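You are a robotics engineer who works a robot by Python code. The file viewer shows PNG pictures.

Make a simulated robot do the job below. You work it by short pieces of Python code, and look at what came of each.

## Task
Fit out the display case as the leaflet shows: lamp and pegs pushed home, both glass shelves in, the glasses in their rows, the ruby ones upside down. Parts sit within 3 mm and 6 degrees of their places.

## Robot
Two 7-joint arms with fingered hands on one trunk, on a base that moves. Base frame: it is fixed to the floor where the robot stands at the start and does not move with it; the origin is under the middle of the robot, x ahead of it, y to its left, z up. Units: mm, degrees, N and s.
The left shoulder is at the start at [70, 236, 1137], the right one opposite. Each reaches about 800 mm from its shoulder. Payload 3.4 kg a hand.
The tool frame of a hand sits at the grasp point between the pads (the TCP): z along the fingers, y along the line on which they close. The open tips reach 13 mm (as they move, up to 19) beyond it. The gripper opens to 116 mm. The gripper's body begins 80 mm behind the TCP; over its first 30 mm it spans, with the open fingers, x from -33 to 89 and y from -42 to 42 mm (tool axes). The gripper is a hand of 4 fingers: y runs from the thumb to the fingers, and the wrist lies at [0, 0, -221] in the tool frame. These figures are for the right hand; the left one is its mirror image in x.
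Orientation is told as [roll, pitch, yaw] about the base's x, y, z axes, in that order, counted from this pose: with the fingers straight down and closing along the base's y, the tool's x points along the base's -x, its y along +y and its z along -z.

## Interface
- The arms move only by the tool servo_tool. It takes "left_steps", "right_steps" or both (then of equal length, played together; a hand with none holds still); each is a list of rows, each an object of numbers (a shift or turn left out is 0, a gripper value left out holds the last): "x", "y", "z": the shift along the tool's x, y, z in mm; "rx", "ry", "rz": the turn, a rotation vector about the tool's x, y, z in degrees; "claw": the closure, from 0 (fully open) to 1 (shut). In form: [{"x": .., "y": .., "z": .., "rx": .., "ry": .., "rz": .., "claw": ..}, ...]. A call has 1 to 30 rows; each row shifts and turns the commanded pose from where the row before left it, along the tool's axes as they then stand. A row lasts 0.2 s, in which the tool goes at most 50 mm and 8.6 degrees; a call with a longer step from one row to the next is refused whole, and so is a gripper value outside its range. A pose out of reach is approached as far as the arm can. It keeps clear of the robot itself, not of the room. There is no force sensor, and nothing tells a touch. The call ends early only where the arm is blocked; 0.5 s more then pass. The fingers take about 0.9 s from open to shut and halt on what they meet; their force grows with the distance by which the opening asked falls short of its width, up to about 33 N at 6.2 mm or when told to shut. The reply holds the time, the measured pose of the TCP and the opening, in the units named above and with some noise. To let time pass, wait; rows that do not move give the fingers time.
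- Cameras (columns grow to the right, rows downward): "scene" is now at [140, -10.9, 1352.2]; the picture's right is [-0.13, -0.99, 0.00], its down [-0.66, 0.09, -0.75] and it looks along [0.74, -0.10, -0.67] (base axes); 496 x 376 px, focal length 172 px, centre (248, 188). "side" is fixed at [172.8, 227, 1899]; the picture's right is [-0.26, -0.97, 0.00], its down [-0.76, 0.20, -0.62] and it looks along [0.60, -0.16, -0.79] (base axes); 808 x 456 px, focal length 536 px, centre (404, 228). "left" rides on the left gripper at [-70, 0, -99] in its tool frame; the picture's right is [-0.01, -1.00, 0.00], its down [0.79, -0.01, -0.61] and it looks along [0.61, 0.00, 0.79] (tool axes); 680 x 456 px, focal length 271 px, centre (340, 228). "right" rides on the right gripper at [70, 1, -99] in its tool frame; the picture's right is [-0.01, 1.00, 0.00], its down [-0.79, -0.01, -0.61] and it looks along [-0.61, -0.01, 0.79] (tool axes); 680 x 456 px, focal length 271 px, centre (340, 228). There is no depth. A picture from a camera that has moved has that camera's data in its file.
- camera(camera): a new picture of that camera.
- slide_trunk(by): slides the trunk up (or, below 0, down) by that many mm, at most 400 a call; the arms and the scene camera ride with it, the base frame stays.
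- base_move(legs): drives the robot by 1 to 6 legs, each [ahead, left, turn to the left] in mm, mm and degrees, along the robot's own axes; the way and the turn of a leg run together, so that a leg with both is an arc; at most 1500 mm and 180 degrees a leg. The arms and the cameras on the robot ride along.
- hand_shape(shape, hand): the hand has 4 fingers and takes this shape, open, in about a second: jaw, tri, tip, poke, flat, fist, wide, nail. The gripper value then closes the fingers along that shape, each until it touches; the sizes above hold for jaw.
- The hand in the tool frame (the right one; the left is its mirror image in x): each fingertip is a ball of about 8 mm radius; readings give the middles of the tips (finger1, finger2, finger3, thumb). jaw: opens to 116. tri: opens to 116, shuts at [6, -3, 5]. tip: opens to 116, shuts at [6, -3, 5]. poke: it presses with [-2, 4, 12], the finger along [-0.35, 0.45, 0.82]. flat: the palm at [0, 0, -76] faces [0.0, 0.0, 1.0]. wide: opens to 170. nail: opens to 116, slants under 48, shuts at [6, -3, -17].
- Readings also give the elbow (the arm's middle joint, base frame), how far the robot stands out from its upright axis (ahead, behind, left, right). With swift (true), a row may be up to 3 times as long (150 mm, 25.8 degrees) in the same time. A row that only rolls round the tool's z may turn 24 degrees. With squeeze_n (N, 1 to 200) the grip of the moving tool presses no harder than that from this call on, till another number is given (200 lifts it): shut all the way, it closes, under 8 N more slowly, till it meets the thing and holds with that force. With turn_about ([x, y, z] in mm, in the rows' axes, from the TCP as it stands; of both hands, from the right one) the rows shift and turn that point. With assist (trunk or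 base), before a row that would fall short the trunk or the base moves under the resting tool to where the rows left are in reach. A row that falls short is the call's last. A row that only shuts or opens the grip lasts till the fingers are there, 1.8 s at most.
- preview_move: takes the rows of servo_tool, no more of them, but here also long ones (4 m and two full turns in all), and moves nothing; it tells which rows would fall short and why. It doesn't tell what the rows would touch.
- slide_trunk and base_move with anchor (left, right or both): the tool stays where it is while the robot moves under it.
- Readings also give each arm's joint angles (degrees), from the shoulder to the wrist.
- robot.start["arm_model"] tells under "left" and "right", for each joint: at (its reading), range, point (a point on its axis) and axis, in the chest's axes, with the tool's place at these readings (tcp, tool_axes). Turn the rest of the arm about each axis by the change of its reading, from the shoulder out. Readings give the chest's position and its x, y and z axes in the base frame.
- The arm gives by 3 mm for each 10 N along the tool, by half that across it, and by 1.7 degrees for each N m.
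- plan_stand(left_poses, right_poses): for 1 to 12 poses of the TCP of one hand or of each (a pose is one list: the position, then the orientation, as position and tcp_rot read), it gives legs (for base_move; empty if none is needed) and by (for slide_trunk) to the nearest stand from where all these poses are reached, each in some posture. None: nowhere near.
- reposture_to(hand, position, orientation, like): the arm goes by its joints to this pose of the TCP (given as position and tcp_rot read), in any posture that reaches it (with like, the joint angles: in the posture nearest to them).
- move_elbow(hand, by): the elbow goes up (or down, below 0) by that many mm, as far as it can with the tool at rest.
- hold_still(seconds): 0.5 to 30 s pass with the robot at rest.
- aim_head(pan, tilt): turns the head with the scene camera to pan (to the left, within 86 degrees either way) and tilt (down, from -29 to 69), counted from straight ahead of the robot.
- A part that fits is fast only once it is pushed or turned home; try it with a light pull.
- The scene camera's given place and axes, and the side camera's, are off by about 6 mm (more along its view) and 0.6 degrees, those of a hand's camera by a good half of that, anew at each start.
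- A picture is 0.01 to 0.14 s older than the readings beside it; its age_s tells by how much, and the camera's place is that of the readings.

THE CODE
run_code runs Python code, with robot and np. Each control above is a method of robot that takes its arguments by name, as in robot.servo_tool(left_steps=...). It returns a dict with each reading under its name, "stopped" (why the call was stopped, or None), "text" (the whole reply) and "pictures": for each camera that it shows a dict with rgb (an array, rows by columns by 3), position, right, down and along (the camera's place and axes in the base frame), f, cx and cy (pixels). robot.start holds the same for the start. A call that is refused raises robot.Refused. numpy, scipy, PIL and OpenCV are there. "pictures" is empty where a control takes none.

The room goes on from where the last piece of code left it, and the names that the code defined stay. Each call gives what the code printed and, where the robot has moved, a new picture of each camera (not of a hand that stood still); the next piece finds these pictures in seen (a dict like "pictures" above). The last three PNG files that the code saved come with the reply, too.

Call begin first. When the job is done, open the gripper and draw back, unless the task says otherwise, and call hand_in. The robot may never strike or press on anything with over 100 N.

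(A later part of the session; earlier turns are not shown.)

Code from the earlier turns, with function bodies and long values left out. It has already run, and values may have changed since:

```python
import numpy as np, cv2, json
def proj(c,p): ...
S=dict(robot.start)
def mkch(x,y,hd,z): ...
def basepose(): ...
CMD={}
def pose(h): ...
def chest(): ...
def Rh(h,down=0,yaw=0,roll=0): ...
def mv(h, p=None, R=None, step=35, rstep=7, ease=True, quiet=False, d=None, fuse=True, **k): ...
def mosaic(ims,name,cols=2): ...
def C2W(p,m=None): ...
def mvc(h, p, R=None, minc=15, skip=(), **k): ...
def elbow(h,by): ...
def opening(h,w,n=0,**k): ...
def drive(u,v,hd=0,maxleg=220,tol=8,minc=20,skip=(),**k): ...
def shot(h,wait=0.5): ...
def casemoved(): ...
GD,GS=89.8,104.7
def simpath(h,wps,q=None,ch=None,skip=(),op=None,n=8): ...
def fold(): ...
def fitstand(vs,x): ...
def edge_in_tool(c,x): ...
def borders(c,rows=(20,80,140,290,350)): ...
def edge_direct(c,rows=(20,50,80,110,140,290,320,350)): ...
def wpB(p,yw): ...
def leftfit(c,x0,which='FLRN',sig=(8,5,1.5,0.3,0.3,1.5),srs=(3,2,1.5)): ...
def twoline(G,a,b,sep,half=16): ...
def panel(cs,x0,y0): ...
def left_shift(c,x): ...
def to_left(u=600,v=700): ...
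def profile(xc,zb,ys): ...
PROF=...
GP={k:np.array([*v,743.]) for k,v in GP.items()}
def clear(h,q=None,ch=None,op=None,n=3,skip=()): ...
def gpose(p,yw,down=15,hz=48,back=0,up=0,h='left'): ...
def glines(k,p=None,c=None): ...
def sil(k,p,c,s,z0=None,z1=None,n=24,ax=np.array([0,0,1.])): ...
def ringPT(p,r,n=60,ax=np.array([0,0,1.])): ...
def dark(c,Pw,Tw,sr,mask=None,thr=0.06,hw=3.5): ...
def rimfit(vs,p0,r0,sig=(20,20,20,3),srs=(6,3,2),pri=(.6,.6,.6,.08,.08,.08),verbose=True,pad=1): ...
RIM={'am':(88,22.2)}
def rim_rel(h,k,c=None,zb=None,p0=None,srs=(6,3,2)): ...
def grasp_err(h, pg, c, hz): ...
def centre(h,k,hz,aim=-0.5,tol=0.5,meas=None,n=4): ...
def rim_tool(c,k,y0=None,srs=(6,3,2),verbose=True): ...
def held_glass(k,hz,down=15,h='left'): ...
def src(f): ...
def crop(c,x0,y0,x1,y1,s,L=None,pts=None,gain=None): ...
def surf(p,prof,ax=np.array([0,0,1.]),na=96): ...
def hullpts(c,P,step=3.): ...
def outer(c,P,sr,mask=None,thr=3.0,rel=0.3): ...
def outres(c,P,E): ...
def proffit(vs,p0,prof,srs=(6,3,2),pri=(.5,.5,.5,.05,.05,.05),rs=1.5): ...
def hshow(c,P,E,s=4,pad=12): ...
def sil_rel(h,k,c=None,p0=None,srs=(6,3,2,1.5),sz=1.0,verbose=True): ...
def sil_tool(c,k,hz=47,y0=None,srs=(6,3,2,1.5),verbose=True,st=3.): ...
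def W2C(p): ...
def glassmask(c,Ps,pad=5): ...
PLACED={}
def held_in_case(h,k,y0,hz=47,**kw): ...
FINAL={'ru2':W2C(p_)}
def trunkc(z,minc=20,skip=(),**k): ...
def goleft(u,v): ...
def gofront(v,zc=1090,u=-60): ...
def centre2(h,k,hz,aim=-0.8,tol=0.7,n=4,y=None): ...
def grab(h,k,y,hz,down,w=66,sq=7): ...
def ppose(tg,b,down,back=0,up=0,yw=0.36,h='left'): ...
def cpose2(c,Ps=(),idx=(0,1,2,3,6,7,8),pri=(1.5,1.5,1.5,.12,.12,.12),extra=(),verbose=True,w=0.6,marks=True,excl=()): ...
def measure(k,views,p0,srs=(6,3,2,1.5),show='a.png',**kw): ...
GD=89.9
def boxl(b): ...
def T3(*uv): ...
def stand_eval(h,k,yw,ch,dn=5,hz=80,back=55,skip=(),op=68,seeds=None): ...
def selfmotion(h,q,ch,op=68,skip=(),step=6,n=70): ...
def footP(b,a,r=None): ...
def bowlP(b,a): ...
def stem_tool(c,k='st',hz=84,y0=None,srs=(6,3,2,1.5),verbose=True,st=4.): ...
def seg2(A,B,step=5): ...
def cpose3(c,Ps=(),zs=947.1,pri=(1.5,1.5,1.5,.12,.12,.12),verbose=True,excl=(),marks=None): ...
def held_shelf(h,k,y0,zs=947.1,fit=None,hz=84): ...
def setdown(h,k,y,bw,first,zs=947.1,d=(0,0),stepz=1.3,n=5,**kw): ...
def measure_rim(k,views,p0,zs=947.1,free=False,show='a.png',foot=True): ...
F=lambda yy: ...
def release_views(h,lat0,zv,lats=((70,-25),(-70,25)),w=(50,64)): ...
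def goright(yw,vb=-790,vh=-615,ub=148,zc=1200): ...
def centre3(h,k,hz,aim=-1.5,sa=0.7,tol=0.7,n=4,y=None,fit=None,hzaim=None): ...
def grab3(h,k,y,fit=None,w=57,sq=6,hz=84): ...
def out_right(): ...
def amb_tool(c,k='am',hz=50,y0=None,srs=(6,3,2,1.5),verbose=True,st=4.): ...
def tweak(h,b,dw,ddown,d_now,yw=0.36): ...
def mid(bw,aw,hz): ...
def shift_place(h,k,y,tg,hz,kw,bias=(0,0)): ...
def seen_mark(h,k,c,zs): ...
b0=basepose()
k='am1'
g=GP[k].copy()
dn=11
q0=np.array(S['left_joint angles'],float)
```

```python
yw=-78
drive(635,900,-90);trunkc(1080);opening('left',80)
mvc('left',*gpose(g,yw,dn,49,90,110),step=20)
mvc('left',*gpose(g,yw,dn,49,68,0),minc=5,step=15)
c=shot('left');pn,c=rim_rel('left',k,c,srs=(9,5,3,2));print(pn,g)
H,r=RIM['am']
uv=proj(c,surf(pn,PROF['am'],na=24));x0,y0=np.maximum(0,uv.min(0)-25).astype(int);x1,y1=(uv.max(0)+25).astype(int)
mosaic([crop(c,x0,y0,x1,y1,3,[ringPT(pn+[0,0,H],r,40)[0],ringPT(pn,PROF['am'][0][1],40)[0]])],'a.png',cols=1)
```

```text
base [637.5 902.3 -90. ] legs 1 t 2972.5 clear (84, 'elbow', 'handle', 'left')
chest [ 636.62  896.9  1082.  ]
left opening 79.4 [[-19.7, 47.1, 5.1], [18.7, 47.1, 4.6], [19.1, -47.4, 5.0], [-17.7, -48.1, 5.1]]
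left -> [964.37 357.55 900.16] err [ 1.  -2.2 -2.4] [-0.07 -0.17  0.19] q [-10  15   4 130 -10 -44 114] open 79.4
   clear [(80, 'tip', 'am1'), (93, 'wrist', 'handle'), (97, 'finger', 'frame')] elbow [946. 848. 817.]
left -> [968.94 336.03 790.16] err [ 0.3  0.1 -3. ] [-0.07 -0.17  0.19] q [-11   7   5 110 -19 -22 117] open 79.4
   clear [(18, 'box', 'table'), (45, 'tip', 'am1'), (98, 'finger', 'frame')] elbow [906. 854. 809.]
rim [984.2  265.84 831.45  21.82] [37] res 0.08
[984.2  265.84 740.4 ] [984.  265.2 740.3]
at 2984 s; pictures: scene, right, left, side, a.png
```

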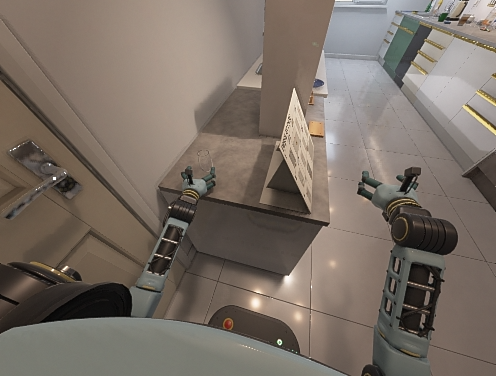

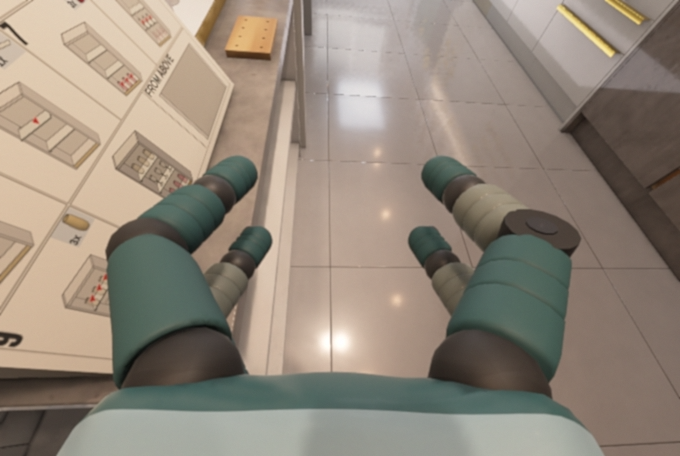

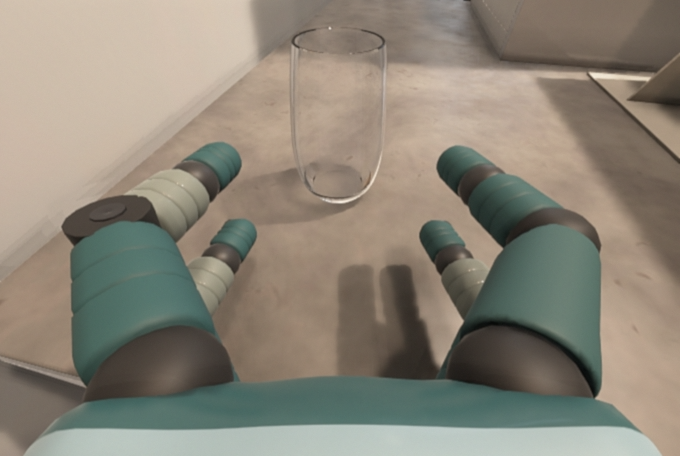

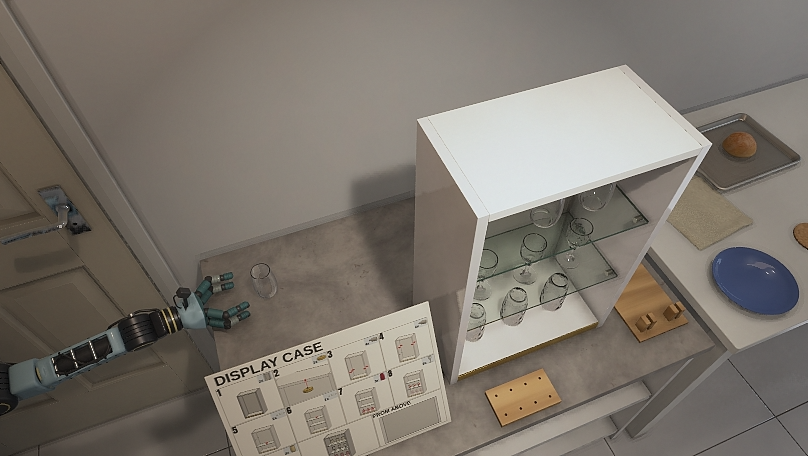

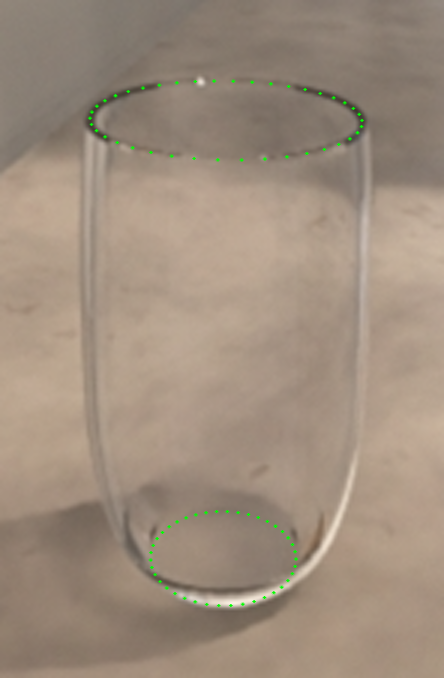

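```python
GP[k]=np.r_[pn[:2],740.3];g=GP[k].copy()
mvc('left',*gpose(g,yw,dn,49,25,2.5),minc=5,step=12,skip=(k,))
mvc('left',*gpose(g,yw,dn,49,0,2.5),minc=5,step=8,skip=(k,))
y,c=centre3('left',k,50,aim=-1.2,sa=0,fit=amb_tool,hzaim=49.5,y=[0,0,3.5,0,0])
print(y, pose('left')[0], clear('left',skip=(k,)))
```

```text
left -> [978.08 294.61 792.66] err [ 1.2  1.  -1.4] [-0.07 -0.17  0.09] q [ -3  10   3 102 -18 -23 118] open 79.4
   clear [(9, 'box', 'table'), (107, 'hand', 'frame'), (110, 'tip', 'wall')] elbow [920. 812. 810.]
left -> [983.28 270.16 792.66] err [-0.8  0.3 -0.8] [-0.07 -0.15 -0.01] q [  2  10   3  96 -17 -23 117] open 79.4
   clear [(9, 'box', 'table'), (106, 'tip', 'wall'), (110, 'hand', 'frame')] elbow [922. 789. 813.]
  mid(tool) [-0.25  0.23  3.56] tilt fwd 0.4 side 0.2 base: ahead -1.3 side 0.0 below 49.6 n 59 196 res 0.44
[-0.25  0.23  3.56  0.45  0.24] [982.53 270.41 792.1 ] [(9, 'box', 'table'), (106, 'tip', 'wall'), (110, 'hand', 'frame')]
at 2988 s; pictures: scene, left, side
```

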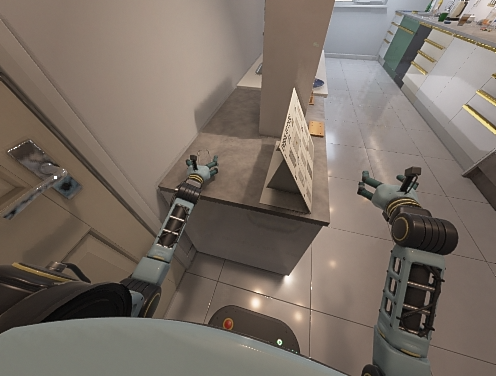

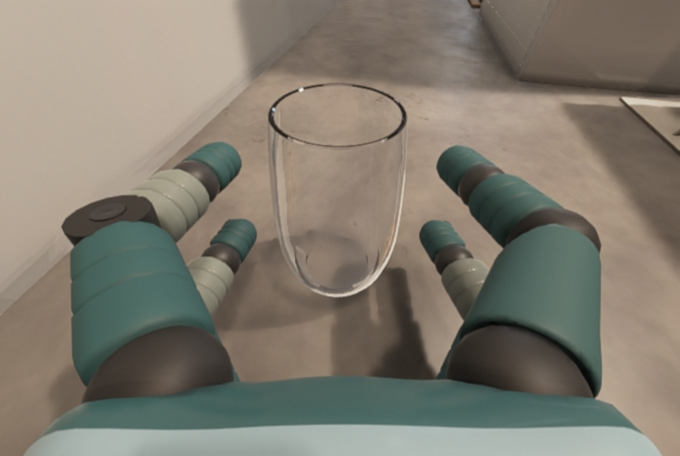

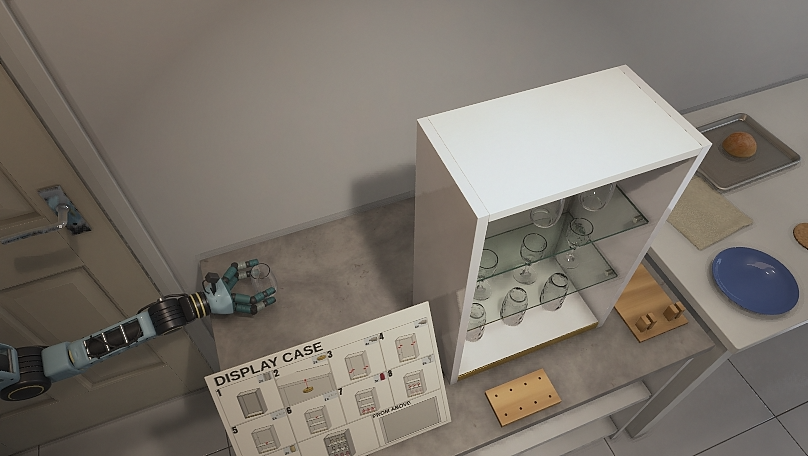

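```python
y=grab3('left',k,y,fit=amb_tool,w=67,sq=7,hz=50);print(y)
```

```text
left opening 66.0 [[-18.9, 41.1, 5.0], [18.9, 41.8, 4.7], [18.5, -40.5, 4.2], [-17.7, -41.2, 5.0]]
left opening 47.3 [[-19.0, 30.1, 4.9], [19.9, 34.3, 4.7], [19.0, -33.5, 4.4], [-19.0, -30.1, 4.0]]
  mid(tool) [-0.47 -0.19  3.36] tilt fwd 0.0 side 0.5 base: ahead -1.0 side -0.7 below 49.3 n 60 141 res 0.37
  mid(tool) [-0.41 -0.15  3.46] tilt fwd -0.3 side 0.5 base: ahead -0.7 side -0.6 below 49.4 n 59 139 res 0.37
47.4
[-0.41 -0.15  3.46 -0.29  0.51]
at 2993 s; pictures: scene, left, side
```

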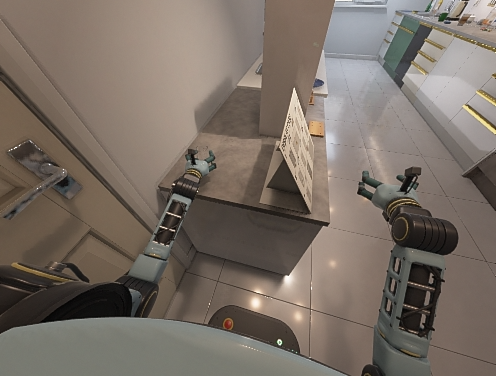

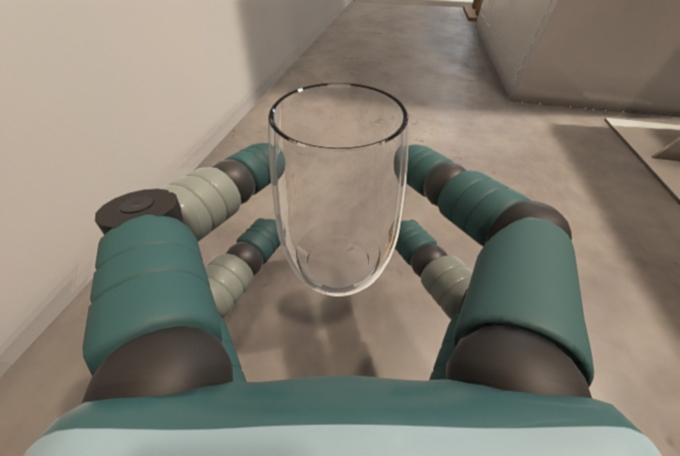

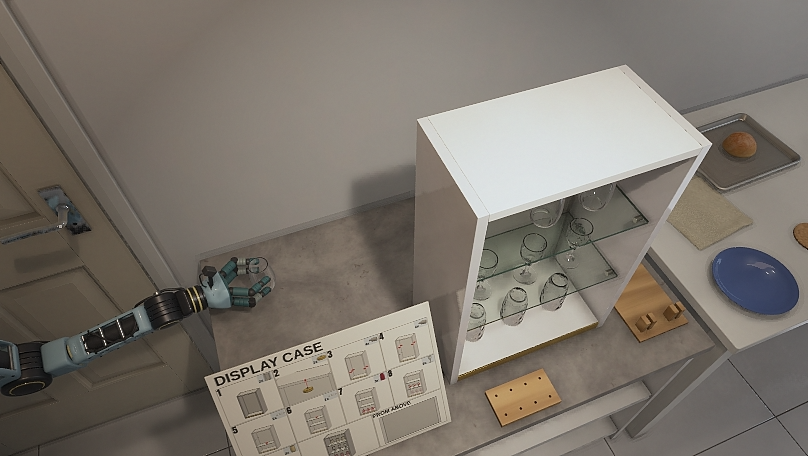

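```python
p,R=CMD['left'];mvc('left',[p[0],p[1],900],R,minc=8,step=15)
b0=basepose();mvc('left',[b0[0]+195,b0[1]-578,905],Rh('left',dn,-90),step=20)
trunkc(1430)
c=shot('left');y,b_,a_=amb_tool(c,k,hz=50,y0=y);print(S['left_opening'])
tg=C2W((GD,GS,1129.8));print(tg)
```

```text
left -> [983.28 270.16 900.  ] err [-1.3  0.5 -0.9] [ 0.03 -0.17  0.08] q [  8  18   1 110  -8 -42 115] open 47.4
   clear [(86, 'elbow', 'frame'), (101, 'fore', 'handle'), (108, 'held', 'table')] elbow [957. 765. 826.]
left -> [832.5 324.3 905. ] err [-0.8 -0.4 -2.1] [0.1  0.04 0.1 ] q [  0  10 -13 125 -15 -47 113] open 47.4
   clear [(79, 'finger', 'leaf7'), (94, 'finger', 'leaf6'), (110, 'finger', 'leaf5')] elbow [916. 803. 810.]
chest [ 637.06  896.34 1430.2 ]
  mid(tool) [-0.36 -0.34  4.06] tilt fwd 0.3 side 0.8 base: ahead -0.6 side -1.1 below 49.6 n 58 140 res 0.39
47.0
[ 687.32 -154.85 1129.8 ]
at 3003 s; pictures: scene, right, left, side
```

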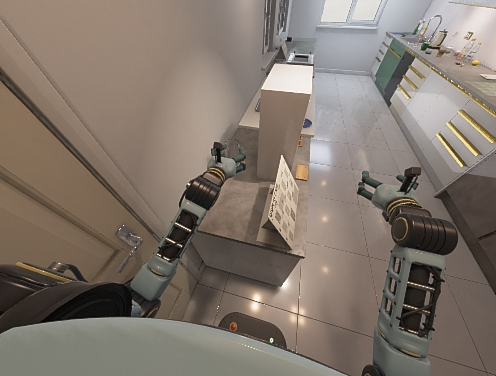

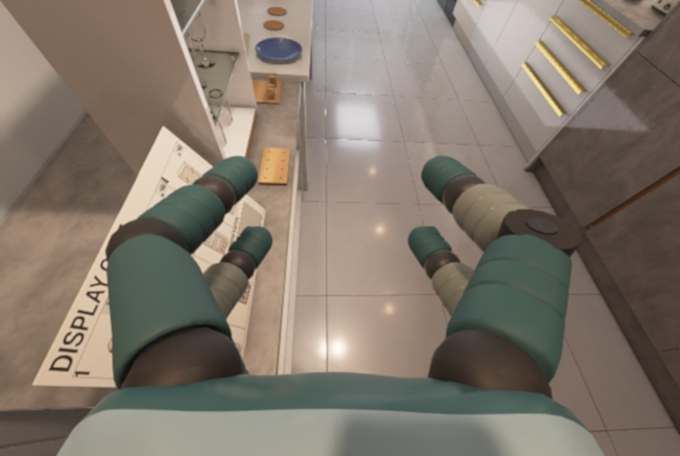

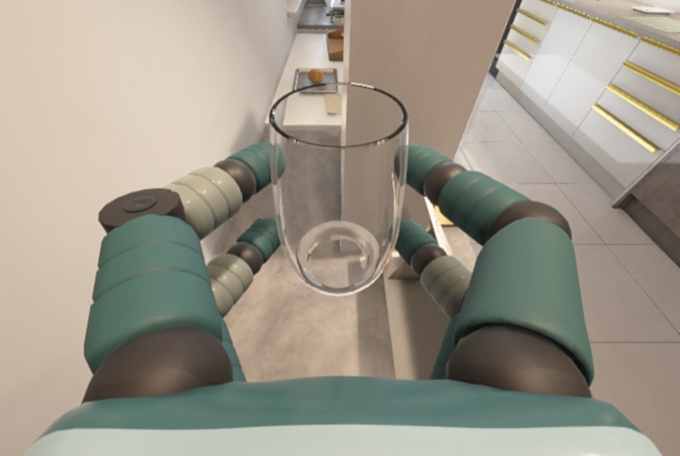

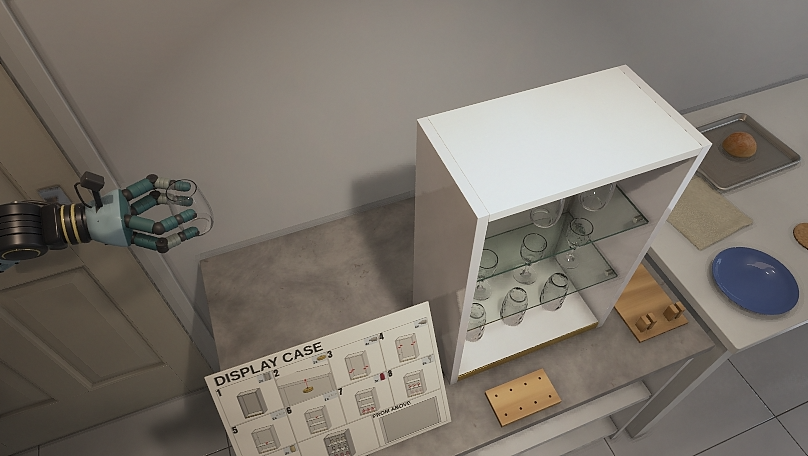

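```python
gofront(tg[1]-190,zc=1430)
c=shot('left');y,b_,a_=amb_tool(c,k,hz=50,y0=y);print(S['left_opening'],b_,a_)
d2=dn-y[3] ;print(d2)
simpath('left',[ppose(tg,b_,11,140,12),ppose(tg,b_,11,70,8),ppose(tg,b_,11,0,5)],skip=('shelf2',))
```

```text
base [636.5 708.1 -89.9] legs 1 t 3005.9 clear (80, 'elbow', 'handle', 'left')
base [404.5 702.5 -90.1] legs 1 t 3008.7 clear (92, 'elbow', 'handle', 'left')
base [ 98.4 673.  -89.7] legs 1 t 3011.7 clear (158, 'held', 'caseL', 'left')
base [-119.   252.1  -90.2] legs 1 t 3015.6 clear (287, 'elbow', 'leaf8', 'left')
base [-131.6  -89.2  -45.1] legs 1 t 3019.0 clear (154, 'tip', 'caseT', 'left')
base [-116.6 -344.7   -0.3] legs 2 t 3024.1 clear (89, 'held', 'caseT', 'left')
chest [-115.64 -344.52 1430.3 ]
base [ -63.5 -343.5    0. ] legs 1 t 3026.0 clear (56, 'held', 'caseT', 'left')
  mid(tool) [-0.56 -0.05  3.92] tilt fwd -0.3 side 0.5 base: ahead -0.2 side -0.5 below 49.3 n 52 118 res 0.37
47.0 [48.47 -0.45 13.74] [-0.98  0.01 -0.2 ]
11.329522433545886
[ 543. -155. 1192.] e 0.0 q [  1.   7. -13. 111. -21. -35. 117.] elbow [  40.  -81. 1158.] (55, 'held', 'caseT')
[ 613. -155. 1188.] e 0.0 q [ 14.   5. -13.  94. -19. -31. 117.] elbow [ 104.  -89. 1173.] (25, 'finger', 'caseL')
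[ 683. -154. 1185.] e 0.0 q [ 29.   2. -12.  72. -20. -23. 119.] elbow [ 166. -103. 1204.] (9, 'cam', 'caseT')
at 3026 s; pictures: scene, right, left, side
```

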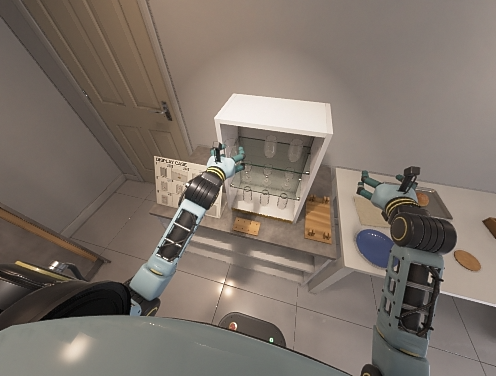

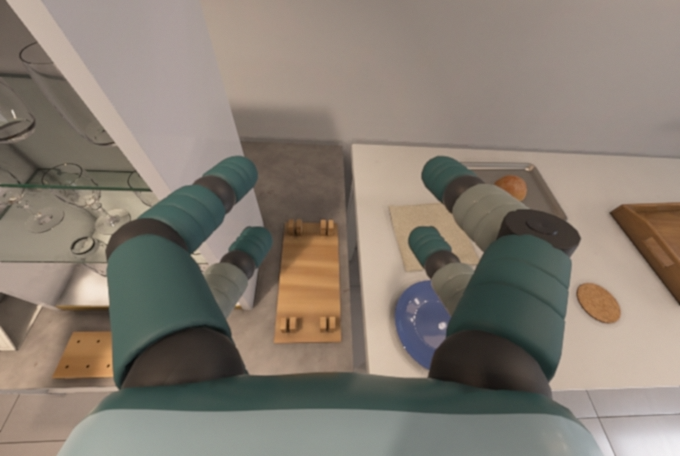

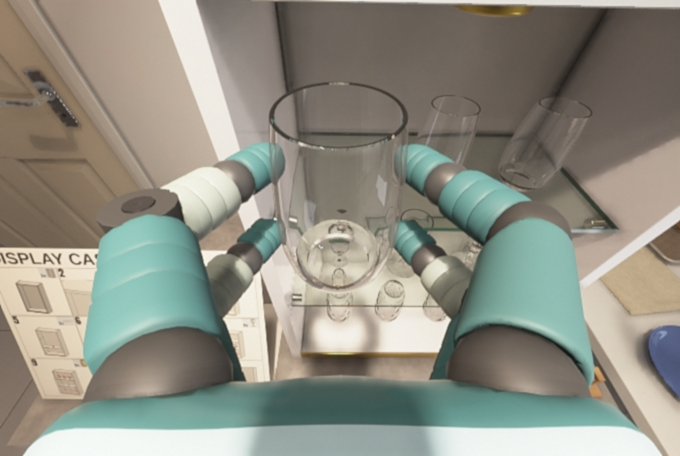

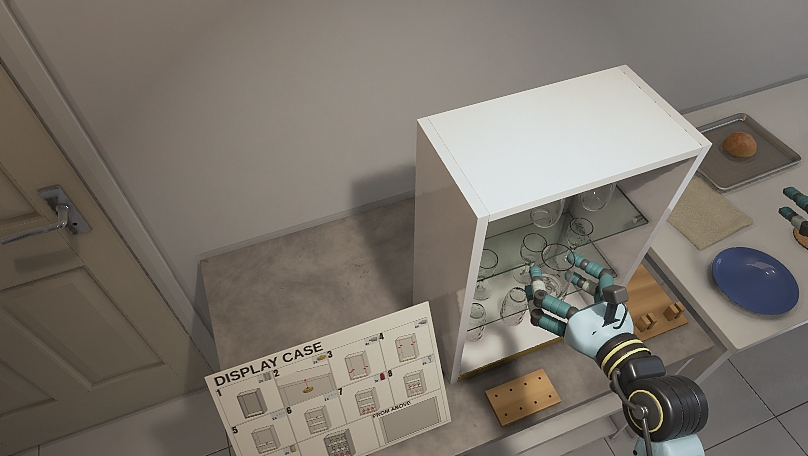

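```python
kw=dict(zs=1126.8,fit=amb_tool,hz=50);d2=10.9
mvc('left',*ppose(tg,b_,d2,140,12),step=15)
y,bw,aw,c=held_shelf('left',k,y,**kw)
mvc('left',*ppose(tg,b_,d2,70,8),step=12,skip=('shelf2',),minc=10)
y,bw,aw,c=held_shelf('left',k,y,**kw)
```

```text
left -> [ 542.99 -155.31 1191.99] err [ 0.2 -0.9 -1.5] [-0.02  0.2  -0.16] q [  0   7 -13 111 -21 -34 117] open 47.1
   clear [(39, 'held', 'shelf2'), (57, 'tip', 'caseL'), (74, 'held', 'pegLF2')] elbow [  40.  -82. 1157.]
  mid(tool) [-0.64 -0.15  3.4 ] tilt fwd -0.0 side 0.5 base: ahead -0.9 side -0.6 below 49.2 n 55 113 res 0.39
  cam shift(W) [ 0.72 -0.2  -0.42] rot [ 0.07 -0.03 -0.1 ] edges [(55, -0.1), (19, 0.1), (53, 0.1), (15, -0.1)] ridges [(14, -0.4), (2, -0.4), (11, -0.1), None, (14, -0.0)]
  base in case [ -49.75  103.48 1139.43] | by readings [ -50.62  103.63 1139.75] | by CMD [ -50.84  104.53 1141.98] tilt [0.  0.6] mid in case [-49.74 104.01]
left -> [ 612.99 -154.87 1187.99] err [ 1.3  1.8 -2.3] [-0.02  0.1  -0.06] q [ 14   6 -13  94 -19 -30 117] open 47.1
   clear [(23, 'finger', 'caseL'), (35, 'held', 'pegLF2'), (57, 'cam', 'caseT')] elbow [ 103.  -87. 1173.]
  mid(tool) [-0.63 -0.22  3.68] tilt fwd -0.3 side 0.8 base: ahead -0.4 side -0.9 below 49.2 n 53 113 res 0.36
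  cam shift(W) [0.33 0.11 0.3 ] rot [ 0.08 -0.02  0.01] edges [(8, 0.0), (3, 0.2), (9, 0.0)] ridges [(15, -0.4), (4, 0.6), (11, -0.2), None, None]
  base in case [  21.14  105.09 1135.07] | by readings [  20.64  104.92 1134.65] | by CMD [  19.69  104.27 1137.92] tilt [-0.3  0.9] mid in case [ 20.87 105.87]
at 3032 s; pictures: scene, left, side
```

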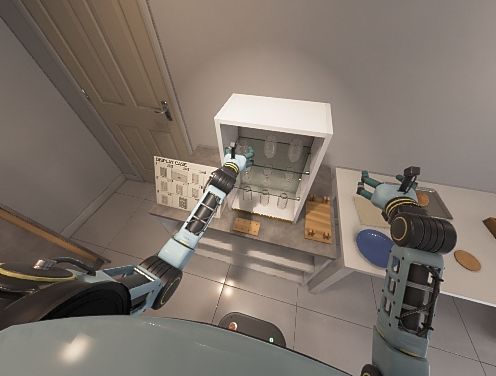

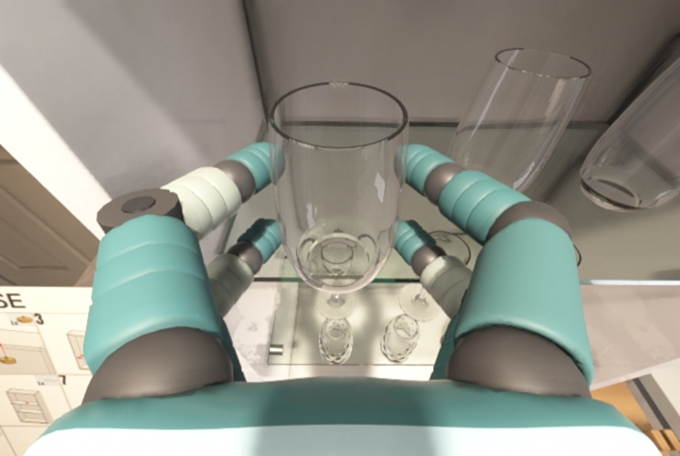

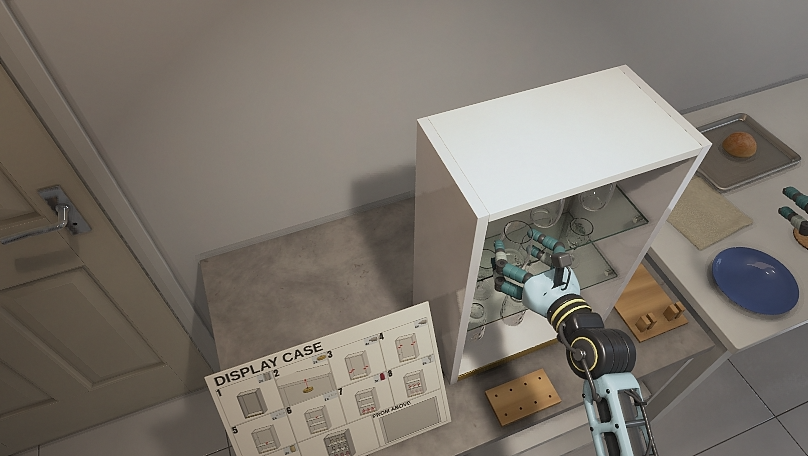

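```python
p,R=ppose(tg,b_,d2,1.0,7.5);p[1]-=0.5
mvc('left',p,R,step=8,skip=('shelf2',),minc=4)
y,bw,aw,c=held_shelf('left',k,y,**kw)
y,bw,aw,c=held_shelf('left',k,y,**kw)
print(tg-mid(bw,aw,50))
```

```text
left -> [ 681.99 -154.94 1187.49] err [ 1.6 -1.4 -2.7] [-0.02  0.2  -0.16] q [ 28   2 -11  73 -20 -24 117] open 47.1
   clear [(6, 'cam', 'caseT'), (22, 'finger', 'caseL'), (31, 'finger', 'am3')] elbow [ 165. -108. 1207.]
  mid(tool) [-0.49  0.04  4.67] tilt fwd -0.7 side 0.2 base: ahead 0.9 side -0.1 below 49.5 n 58 128 res 0.30
  cam shift(W) [0.28 0.38 0.56] rot [ 0.01 -0.01 -0.01] edges [] ridges [(17, 0.1), None, (2, 0.3), None, None]
  base in case [  91.17  103.27 1135.  ] | by readings [  90.85  102.87 1134.42] | by CMD [  90.06  104.52 1137.09] tilt [-0.7  0.2] mid in case [ 90.52 103.48]
  mid(tool) [-0.49  0.04  4.63] tilt fwd -0.7 side 0.2 base: ahead 0.9 side -0.2 below 49.5 n 59 129 res 0.32
  cam shift(W) [0.23 0.52 0.54] rot [ 0.01 -0.01 -0.01] edges [] ridges [(17, 0.1), None, (2, 0.3), None, None]
  base in case [  91.06  103.19 1134.99] | by readings [  90.8   102.65 1134.42] | by CMD [  90.03  104.51 1137.1 ] tilt [-0.7  0.2] mid in case [ 90.41 103.41]
[ -0.71   1.35 -40.18]
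at 3037 s; pictures: scene, left, side
```

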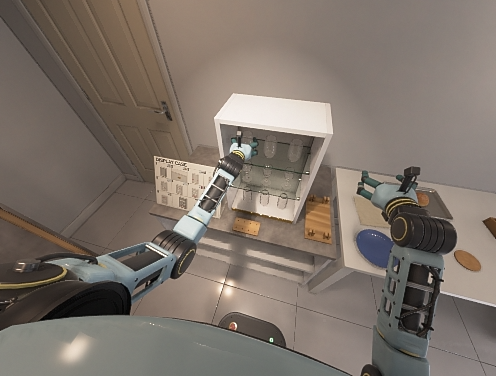

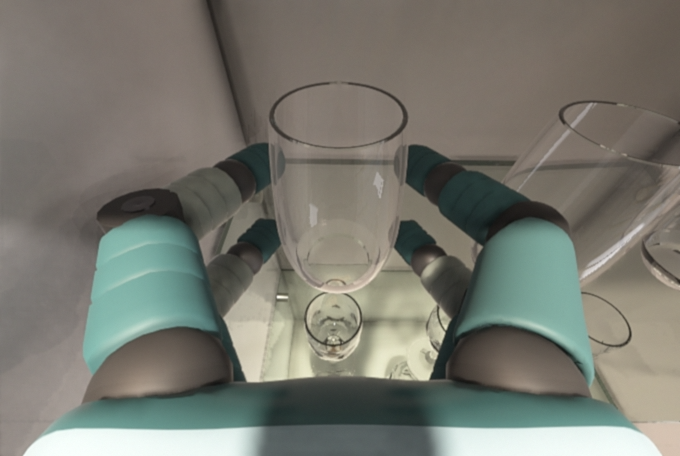

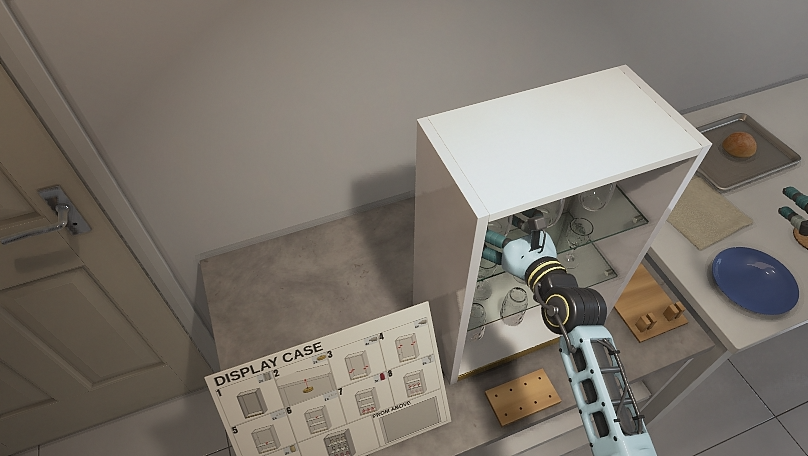

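```python
mv('left',d=[-1.4,1.1,-2.0],step=2,quiet=True)
y,bw,aw,c=held_shelf('left',k,y,**kw)
e=tg+[-0.6,0,0]-mid(bw,aw,50);print(e)
y,bw,aw,c=setdown('left',k,y,bw,max(0.5,bw[2]-1129.8-0.2),d=(float(np.clip(e[0]*0.7,-1.5,1.5)),float(np.clip(e[1]*0.7,-1.5,1.5))),n=2,stepz=0.8,**kw)
```

```text
mid(tool) [-0.49  0.04  4.71] tilt fwd -0.8 side 0.2 base: ahead 1.0 side -0.1 below 49.6 n 59 129 res 0.31
  cam shift(W) [ 0.56 -0.29  0.56] rot [ 0.01  0.01 -0.  ] edges [] ridges [(17, -0.0), None, (3, 0.2), None, None]
  base in case [  89.35  104.79 1133.04] | by readings [  88.76  105.1  1132.45] | by CMD [  88.73  105.64 1135.09] tilt [-0.7  0.3] mid in case [ 88.74 105.04]
[  0.38  -0.26 -38.23]
  mid(tool) [-0.55  0.06  4.7 ] tilt fwd -0.8 side 0.2 base: ahead 1.0 side -0.1 below 49.5 n 59 130 res 0.31
  cam shift(W) [0.63 0.22 0.87] rot [ 0.02 -0.   -0.01] edges [] ridges [(16, 0.0), None, (5, 0.1), None, None]
  base in case [  89.01  105.69 1130.6 ] | by readings [  88.33  105.46 1129.7 ] | by CMD [  89.01  105.48 1132.11] tilt [-0.8  0.2] mid in case [ 88.3  105.86]
  >> z 1130.60 lag 0.60
  mid(tool) [-0.78  0.06  4.65] tilt fwd -0.5 side 0.1 base: ahead 0.7 side -0.1 below 49.3 n 60 128 res 0.31
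  cam shift(W) [0.72 0.14 0.92] rot [ 0.02 -0.   -0.01] edges [] ridges [(16, 0.0), None, (5, 0.1), None, None]
  base in case [  88.96  105.65 1130.44] | by readings [  88.2   105.5  1129.48] | by CMD [  88.67  105.5  1131.54] tilt [-0.4  0.1] mid in case [ 88.57 105.77]
  >> z 1130.44 lag 1.24
at 3042 s; pictures: scene, left, side
```

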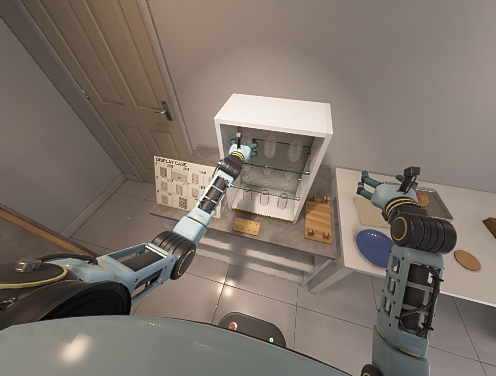

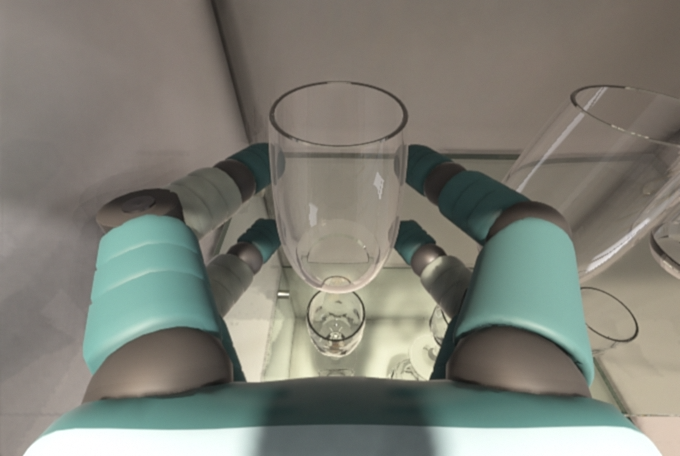

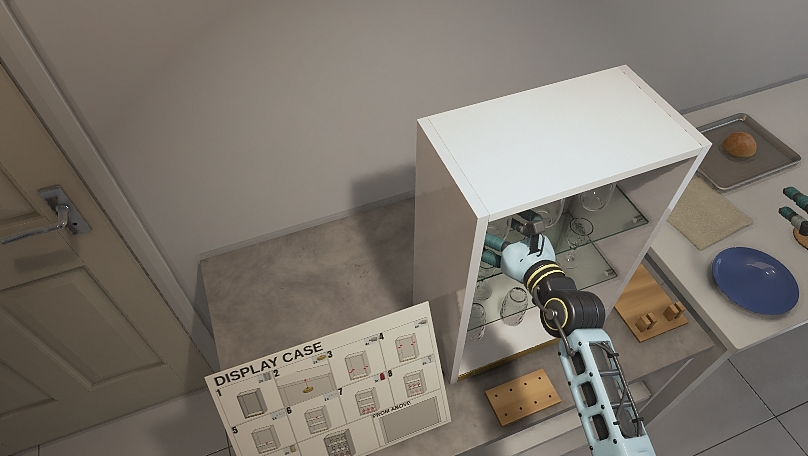

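```python
GP[k]=C2W((89.3,105.5,1129.8))
V=release_views('left',GS,1195,w=(57,68),lats=())
pr,pf=measure_rim(k,V,tg,zs=1126.8)
for lat,yw_ in((130,-12),(40,12),(20,18),(0,0)):
    simpath('left',[(C2W((-38,lat,1195)),Rh('left',4,yw_))])
```

```text
left opening 56.2 [[-19.4, 36.3, 4.6], [19.4, 36.6, 4.6], [19.6, -36.9, 4.6], [-18.4, -36.3, 5.1]]
left opening 67.4 [[-18.9, 41.2, 5.3], [19.6, 40.9, 5.6], [19.1, -42.0, 5.1], [-19.0, -42.1, 4.4]]
  cam shift(W) [-0.38  0.19 -0.42] rot [ 0.   -0.   -0.06] edges [] ridges [(16, 0.3), None, (2, 0.4), (4, -0.5), None]
  cam shift(W) [ 0.53 -0.56 -0.36] rot [ 0.13  0.05 -0.11] edges [(5, 0.5), (6, -0.3)] ridges [(15, -0.1), (9, 0.6), (13, 0.2), (8, -0.5), None]
  cam shift(W) [-0.41 -0.02 -0.33] rot [ 0.17 -0.2  -0.13] edges [(48, -0.1), (15, 0.0), (14, 0.2), (13, 0.0)] ridges [(13, -0.3), (3, 0.7), (19, -0.0), (14, -0.0), (5, 0.0)]
   view 0 [ 88.95 104.78] 58 res 0.49
   view 1 [ 88.31 105.12] 47 res 0.48
   view 2 [ 86.83 104.97] 40 res 0.21
am1 rim fixed [  89.56  104.84 1220.48] res 0.45
am1 rim free [  91.3   104.86 1219.84] H 90.04 r 22.10 res 0.27
[ 559. -130. 1195.] e 0.0 q [  3.  26. -15. 104.  -2. -16. 117.] elbow [  53.    4. 1183.] (19, 'tip', 'caseL')
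[ 560. -220. 1195.] e 0.0 q [  1. -22. -11.  96. -76. -25. 143.] elbow [  45. -216. 1180.] (36, 'tip', 'caseL')
[ 560. -240. 1195.] e 0.0 q [  5. -22. -16.  89. -88. -36. 157.] elbow [  60. -218. 1183.] (39, 'tip', 'caseL')
[ 560. -260. 1195.] e 0.0 q [  1. -18. -13.  98. -50. -19. 122.] elbow [  43. -197. 1172.] (41, 'tip', 'caseL')
at 3049 s; pictures: scene, left, side, a.png
```

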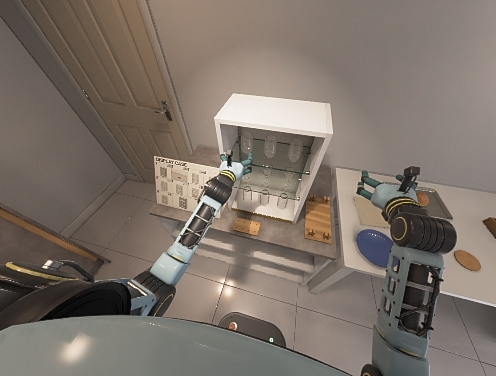

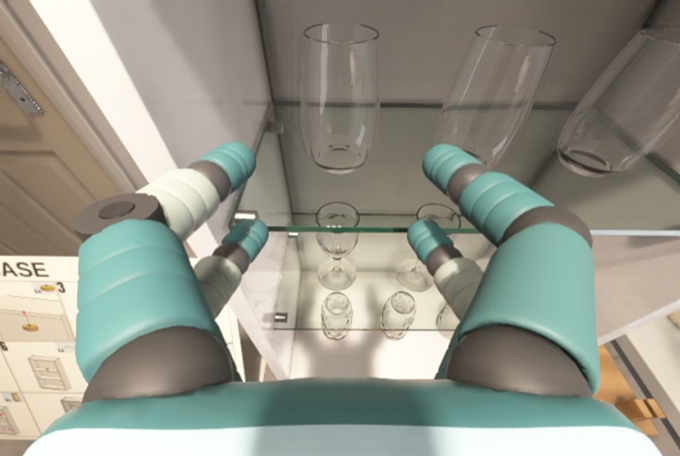

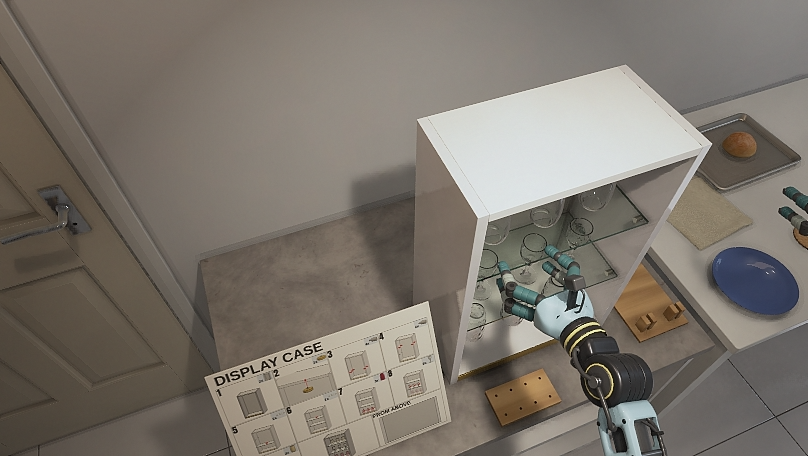

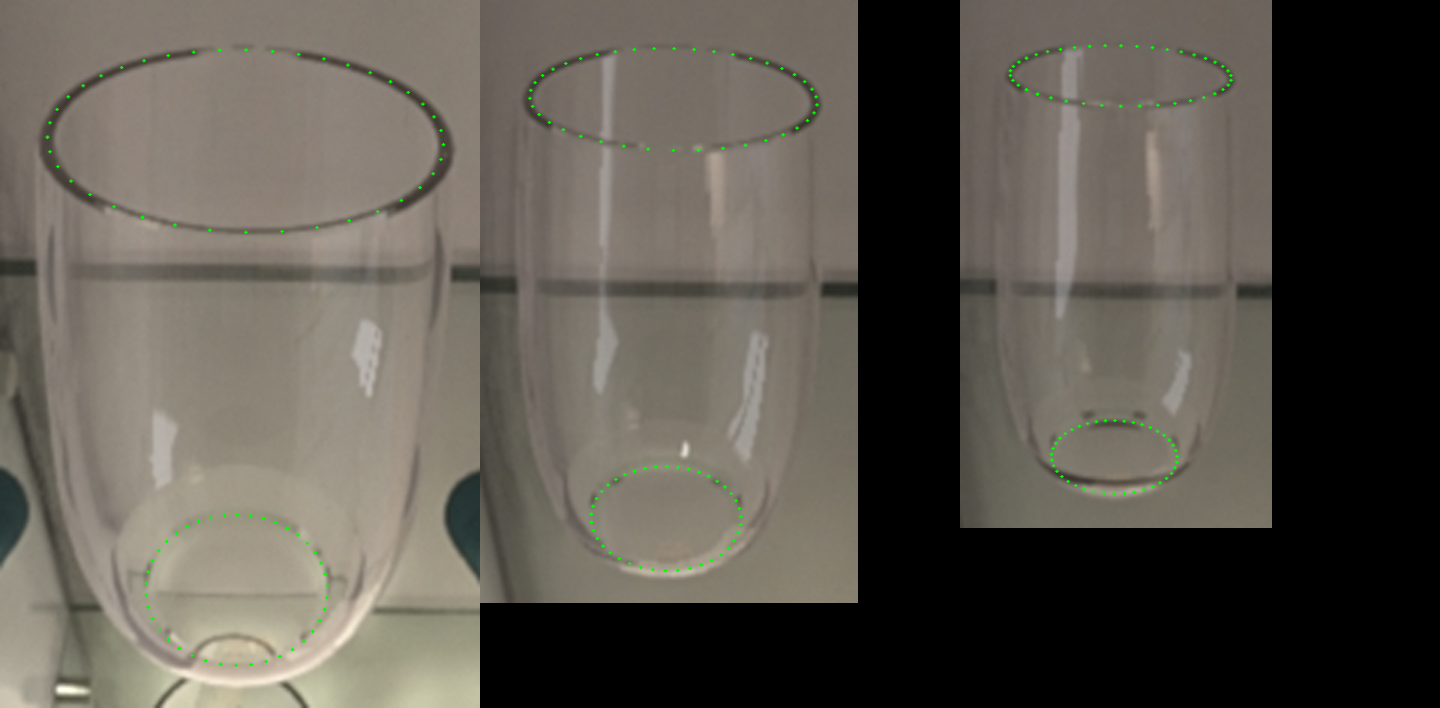

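```python
PLACED[k]=C2W((89.9,104.85,1129.8));GP[k]=PLACED[k].copy()
VA=[V[2]]
mvc('left',C2W((-45,104,1195)),Rh('left',6,0),step=15,minc=12,quiet=True)
for lat,yw_ in((125,-14),(60,-12),(0,-6),(20,6)):
    mvc('left',C2W((-45,lat,1195)),Rh('left',4,yw_),step=20,minc=12,quiet=True);VA.append(shot('left'));print(S['left_joint angles'])
pr,pf=measure_rim('am1',V+VA[1:],PLACED['am1'],zs=1126.8,show=None)
pr,pf=measure_rim('am3',VA,PLACED['am3'],zs=1126.8,show='b.png')
```

```text
[3.1, 28.4, -16.0, 105.4, -0.6, -15.0, 118.8]
[3.5, 13.8, -18.1, 105.4, -12.8, -20.4, 116.7]
[1.4, -7.4, -17.2, 101.3, -33.8, -20.9, 115.9]
[2.4, -9.4, -20.2, 99.0, -62.3, -30.4, 141.7]
  cam shift(W) [-0.38  0.19 -0.42] rot [ 0.   -0.   -0.06] edges [] ridges [(16, 0.3), None, (2, 0.4), (4, -0.5), None]
  cam shift(W) [ 0.53 -0.56 -0.36] rot [ 0.13  0.05 -0.11] edges [(5, 0.5), (6, -0.3)] ridges [(15, -0.1), (9, 0.6), (13, 0.2), (8, -0.5), None]
  cam shift(W) [-0.41 -0.02 -0.33] rot [ 0.17 -0.2  -0.13] edges [(48, -0.1), (15, 0.0), (14, 0.2), (13, 0.0)] ridges [(13, -0.3), (3, 0.7), (19, -0.0), (14, -0.0), (5, 0.0)]
  cam shift(W) [-0.19 -0.6  -0.75] rot [ 0.21 -0.04 -0.24] edges [(41, -0.1), (24, -0.1), (11, 0.4), (24, 0.2)] ridges [(20, -0.0), (8, 0.1), (19, -0.2), (6, -0.1), (15, 0.0)]
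  cam shift(W) [ 0.38  1.24 -0.05] rot [ 0.04 -0.15 -0.06] edges [(11, -0.0), (21, -0.1), (11, 0.1), (21, 0.2)] ridges [(20, -0.1), (8, -0.2), (17, -0.2), None, (17, -0.2)]
  cam shift(W) [0.14 0.32 0.18] rot [ 0.1  -0.08  0.01] edges [(13, 0.1), (20, -0.1), (14, -0.0), (18, 0.2)] ridges [(7, -0.0), (8, -0.1), (20, 0.0), None, (1, 0.0)]
  cam shift(W) [-0.11  1.86  0.12] rot [ 0.01 -0.01 -0.02] edges [(18, 0.1), (15, 0.2), (18, -0.1), (15, -0.1)] ridges [(7, -0.3), (9, -0.4), (19, -0.1), None, (22, -0.1)]
   view 0 [ 88.95 104.78] 58 res 0.49
   view 1 [ 88.31 105.12] 47 res 0.48
   view 2 [ 86.83 104.97] 40 res 0.21
   view 3 [ 86.28 105.82] 31 res 0.19
   view 4 [ 89.88 105.17] 32 res 0.13
   view 5 [ 89.26 104.57] 26 res 0.17
   view 6 [ 89.26 105.43] 21 res 0.12
am1 rim fixed [  89.19  104.89 1220.66] res 0.49
am1 rim free [  89.59  104.92 1220.49] H 90.69 r 21.78 res 0.48
  cam shift(W) [-0.41 -0.02 -0.33] rot [ 0.18 -0.2  -0.13] edges [(48, -0.1), (15, 0.0), (14, 0.2), (13, 0.0)] ridges [(13, -0.3), (3, 0.7), (18, -0.0), (14, -0.0), (5, 0.0)]
  cam shift(W) [-0.21 -0.61 -0.75] rot [ 0.21 -0.04 -0.24] edges [(41, -0.1), (24, -0.1), (11, 0.4), (24, 0.2)] ridges [(20, -0.0), (8, 0.1), (17, -0.2), (6, -0.1), (15, 0.0)]
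  cam shift(W) [ 0.38  1.24 -0.04] rot [ 0.04 -0.15 -0.05] edges [(11, -0.0), (21, -0.1), (11, 0.1), (21, 0.2)] ridges [(20, -0.1), (8, -0.2), (16, -0.2), None, (17, -0.1)]
  cam shift(W) [0.14 0.32 0.16] rot [ 0.1  -0.08  0.  ] edges [(13, 0.1), (20, -0.1), (14, -0.0), (18, 0.2)] ridges [(7, -0.0), (8, -0.1), (19, 0.0), (2, -0.1), (1, 0.0)]
  cam shift(W) [-0.11  1.86  0.11] rot [ 0.   -0.01 -0.03] edges [(18, 0.1), (15, 0.2), (18, -0.1), (15, -0.1)] ridges [(8, -0.2), (9, -0.4), (20, -0.1), None, (22, -0.1)]
   view 0 [87.62  1.74] 33 res 0.20
   view 1 [88.99  1.43] 24 res 0.16
   view 2 [90.24  0.67] 28 res 0.16
   view 3 [89.44  0.33] 32 res 0.10
   view 4 [89.99  1.29] 30 res 0.14
am3 rim fixed [  89.25    1.   1220.84] res 0.35
am3 rim free [  89.79    0.8  1220.7 ] H 90.90 r 21.76 res 0.37
at 3060 s; pictures: scene, left, side
```

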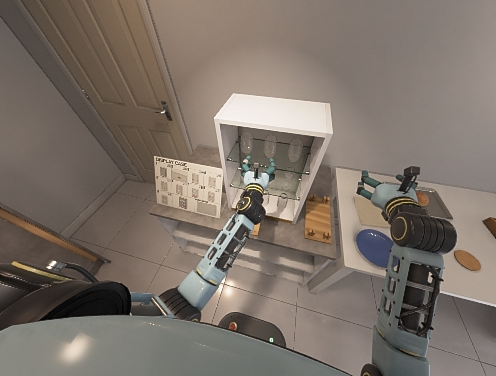

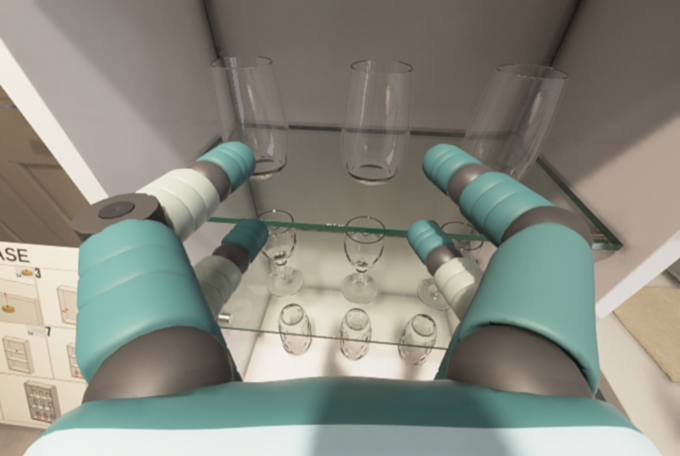

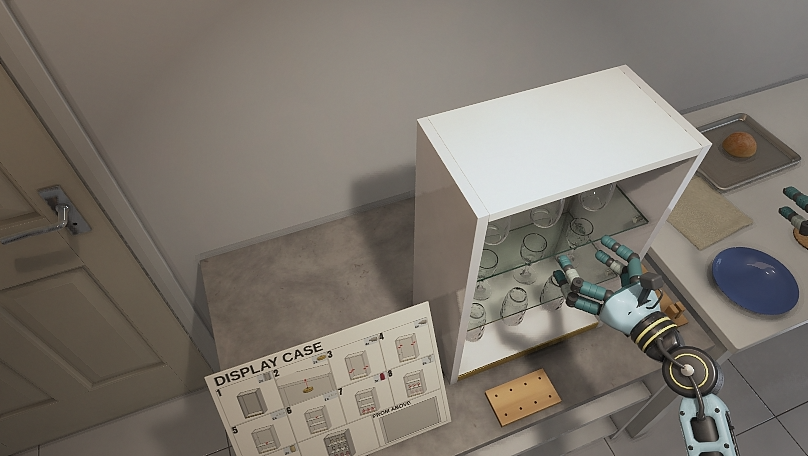

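```python
FINAL['am1']=np.array([89.4,104.9,1129.8]);PLACED['am1']=C2W(FINAL['am1']);GP['am1']=PLACED['am1'].copy()
b0=basepose()
mvc('left',C2W((-80,80,1215)),Rh('left',12,0),step=20)
mvc('left',[b0[0]+560,b0[1]+190,1250],Rh('left',15,0),step=20)
import os,glob
print(os.getcwd(),sorted([(round(os.path.getmtime(f)),f) for f in glob.glob('*.png')]))
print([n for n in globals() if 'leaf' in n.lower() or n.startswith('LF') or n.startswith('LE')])
print(casemoved())
```

```text
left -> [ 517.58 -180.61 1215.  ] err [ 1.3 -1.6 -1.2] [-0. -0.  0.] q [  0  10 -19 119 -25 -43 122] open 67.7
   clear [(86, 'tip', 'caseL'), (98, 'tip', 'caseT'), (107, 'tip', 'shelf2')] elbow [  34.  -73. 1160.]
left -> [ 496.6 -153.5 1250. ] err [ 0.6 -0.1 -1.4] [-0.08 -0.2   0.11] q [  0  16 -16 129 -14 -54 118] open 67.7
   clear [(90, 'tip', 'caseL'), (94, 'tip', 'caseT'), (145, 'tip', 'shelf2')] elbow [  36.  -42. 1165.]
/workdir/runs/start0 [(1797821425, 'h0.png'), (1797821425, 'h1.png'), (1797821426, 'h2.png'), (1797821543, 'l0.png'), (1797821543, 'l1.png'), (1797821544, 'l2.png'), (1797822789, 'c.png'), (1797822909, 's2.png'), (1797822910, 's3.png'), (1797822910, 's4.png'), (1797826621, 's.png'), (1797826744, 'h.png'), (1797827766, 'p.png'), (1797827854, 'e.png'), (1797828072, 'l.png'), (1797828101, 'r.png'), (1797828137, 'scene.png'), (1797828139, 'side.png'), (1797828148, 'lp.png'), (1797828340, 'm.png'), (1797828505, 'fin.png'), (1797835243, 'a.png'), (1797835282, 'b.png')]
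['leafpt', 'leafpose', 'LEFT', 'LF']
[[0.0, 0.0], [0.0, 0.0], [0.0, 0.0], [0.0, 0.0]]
at 3063 s; pictures: scene, left, side
```

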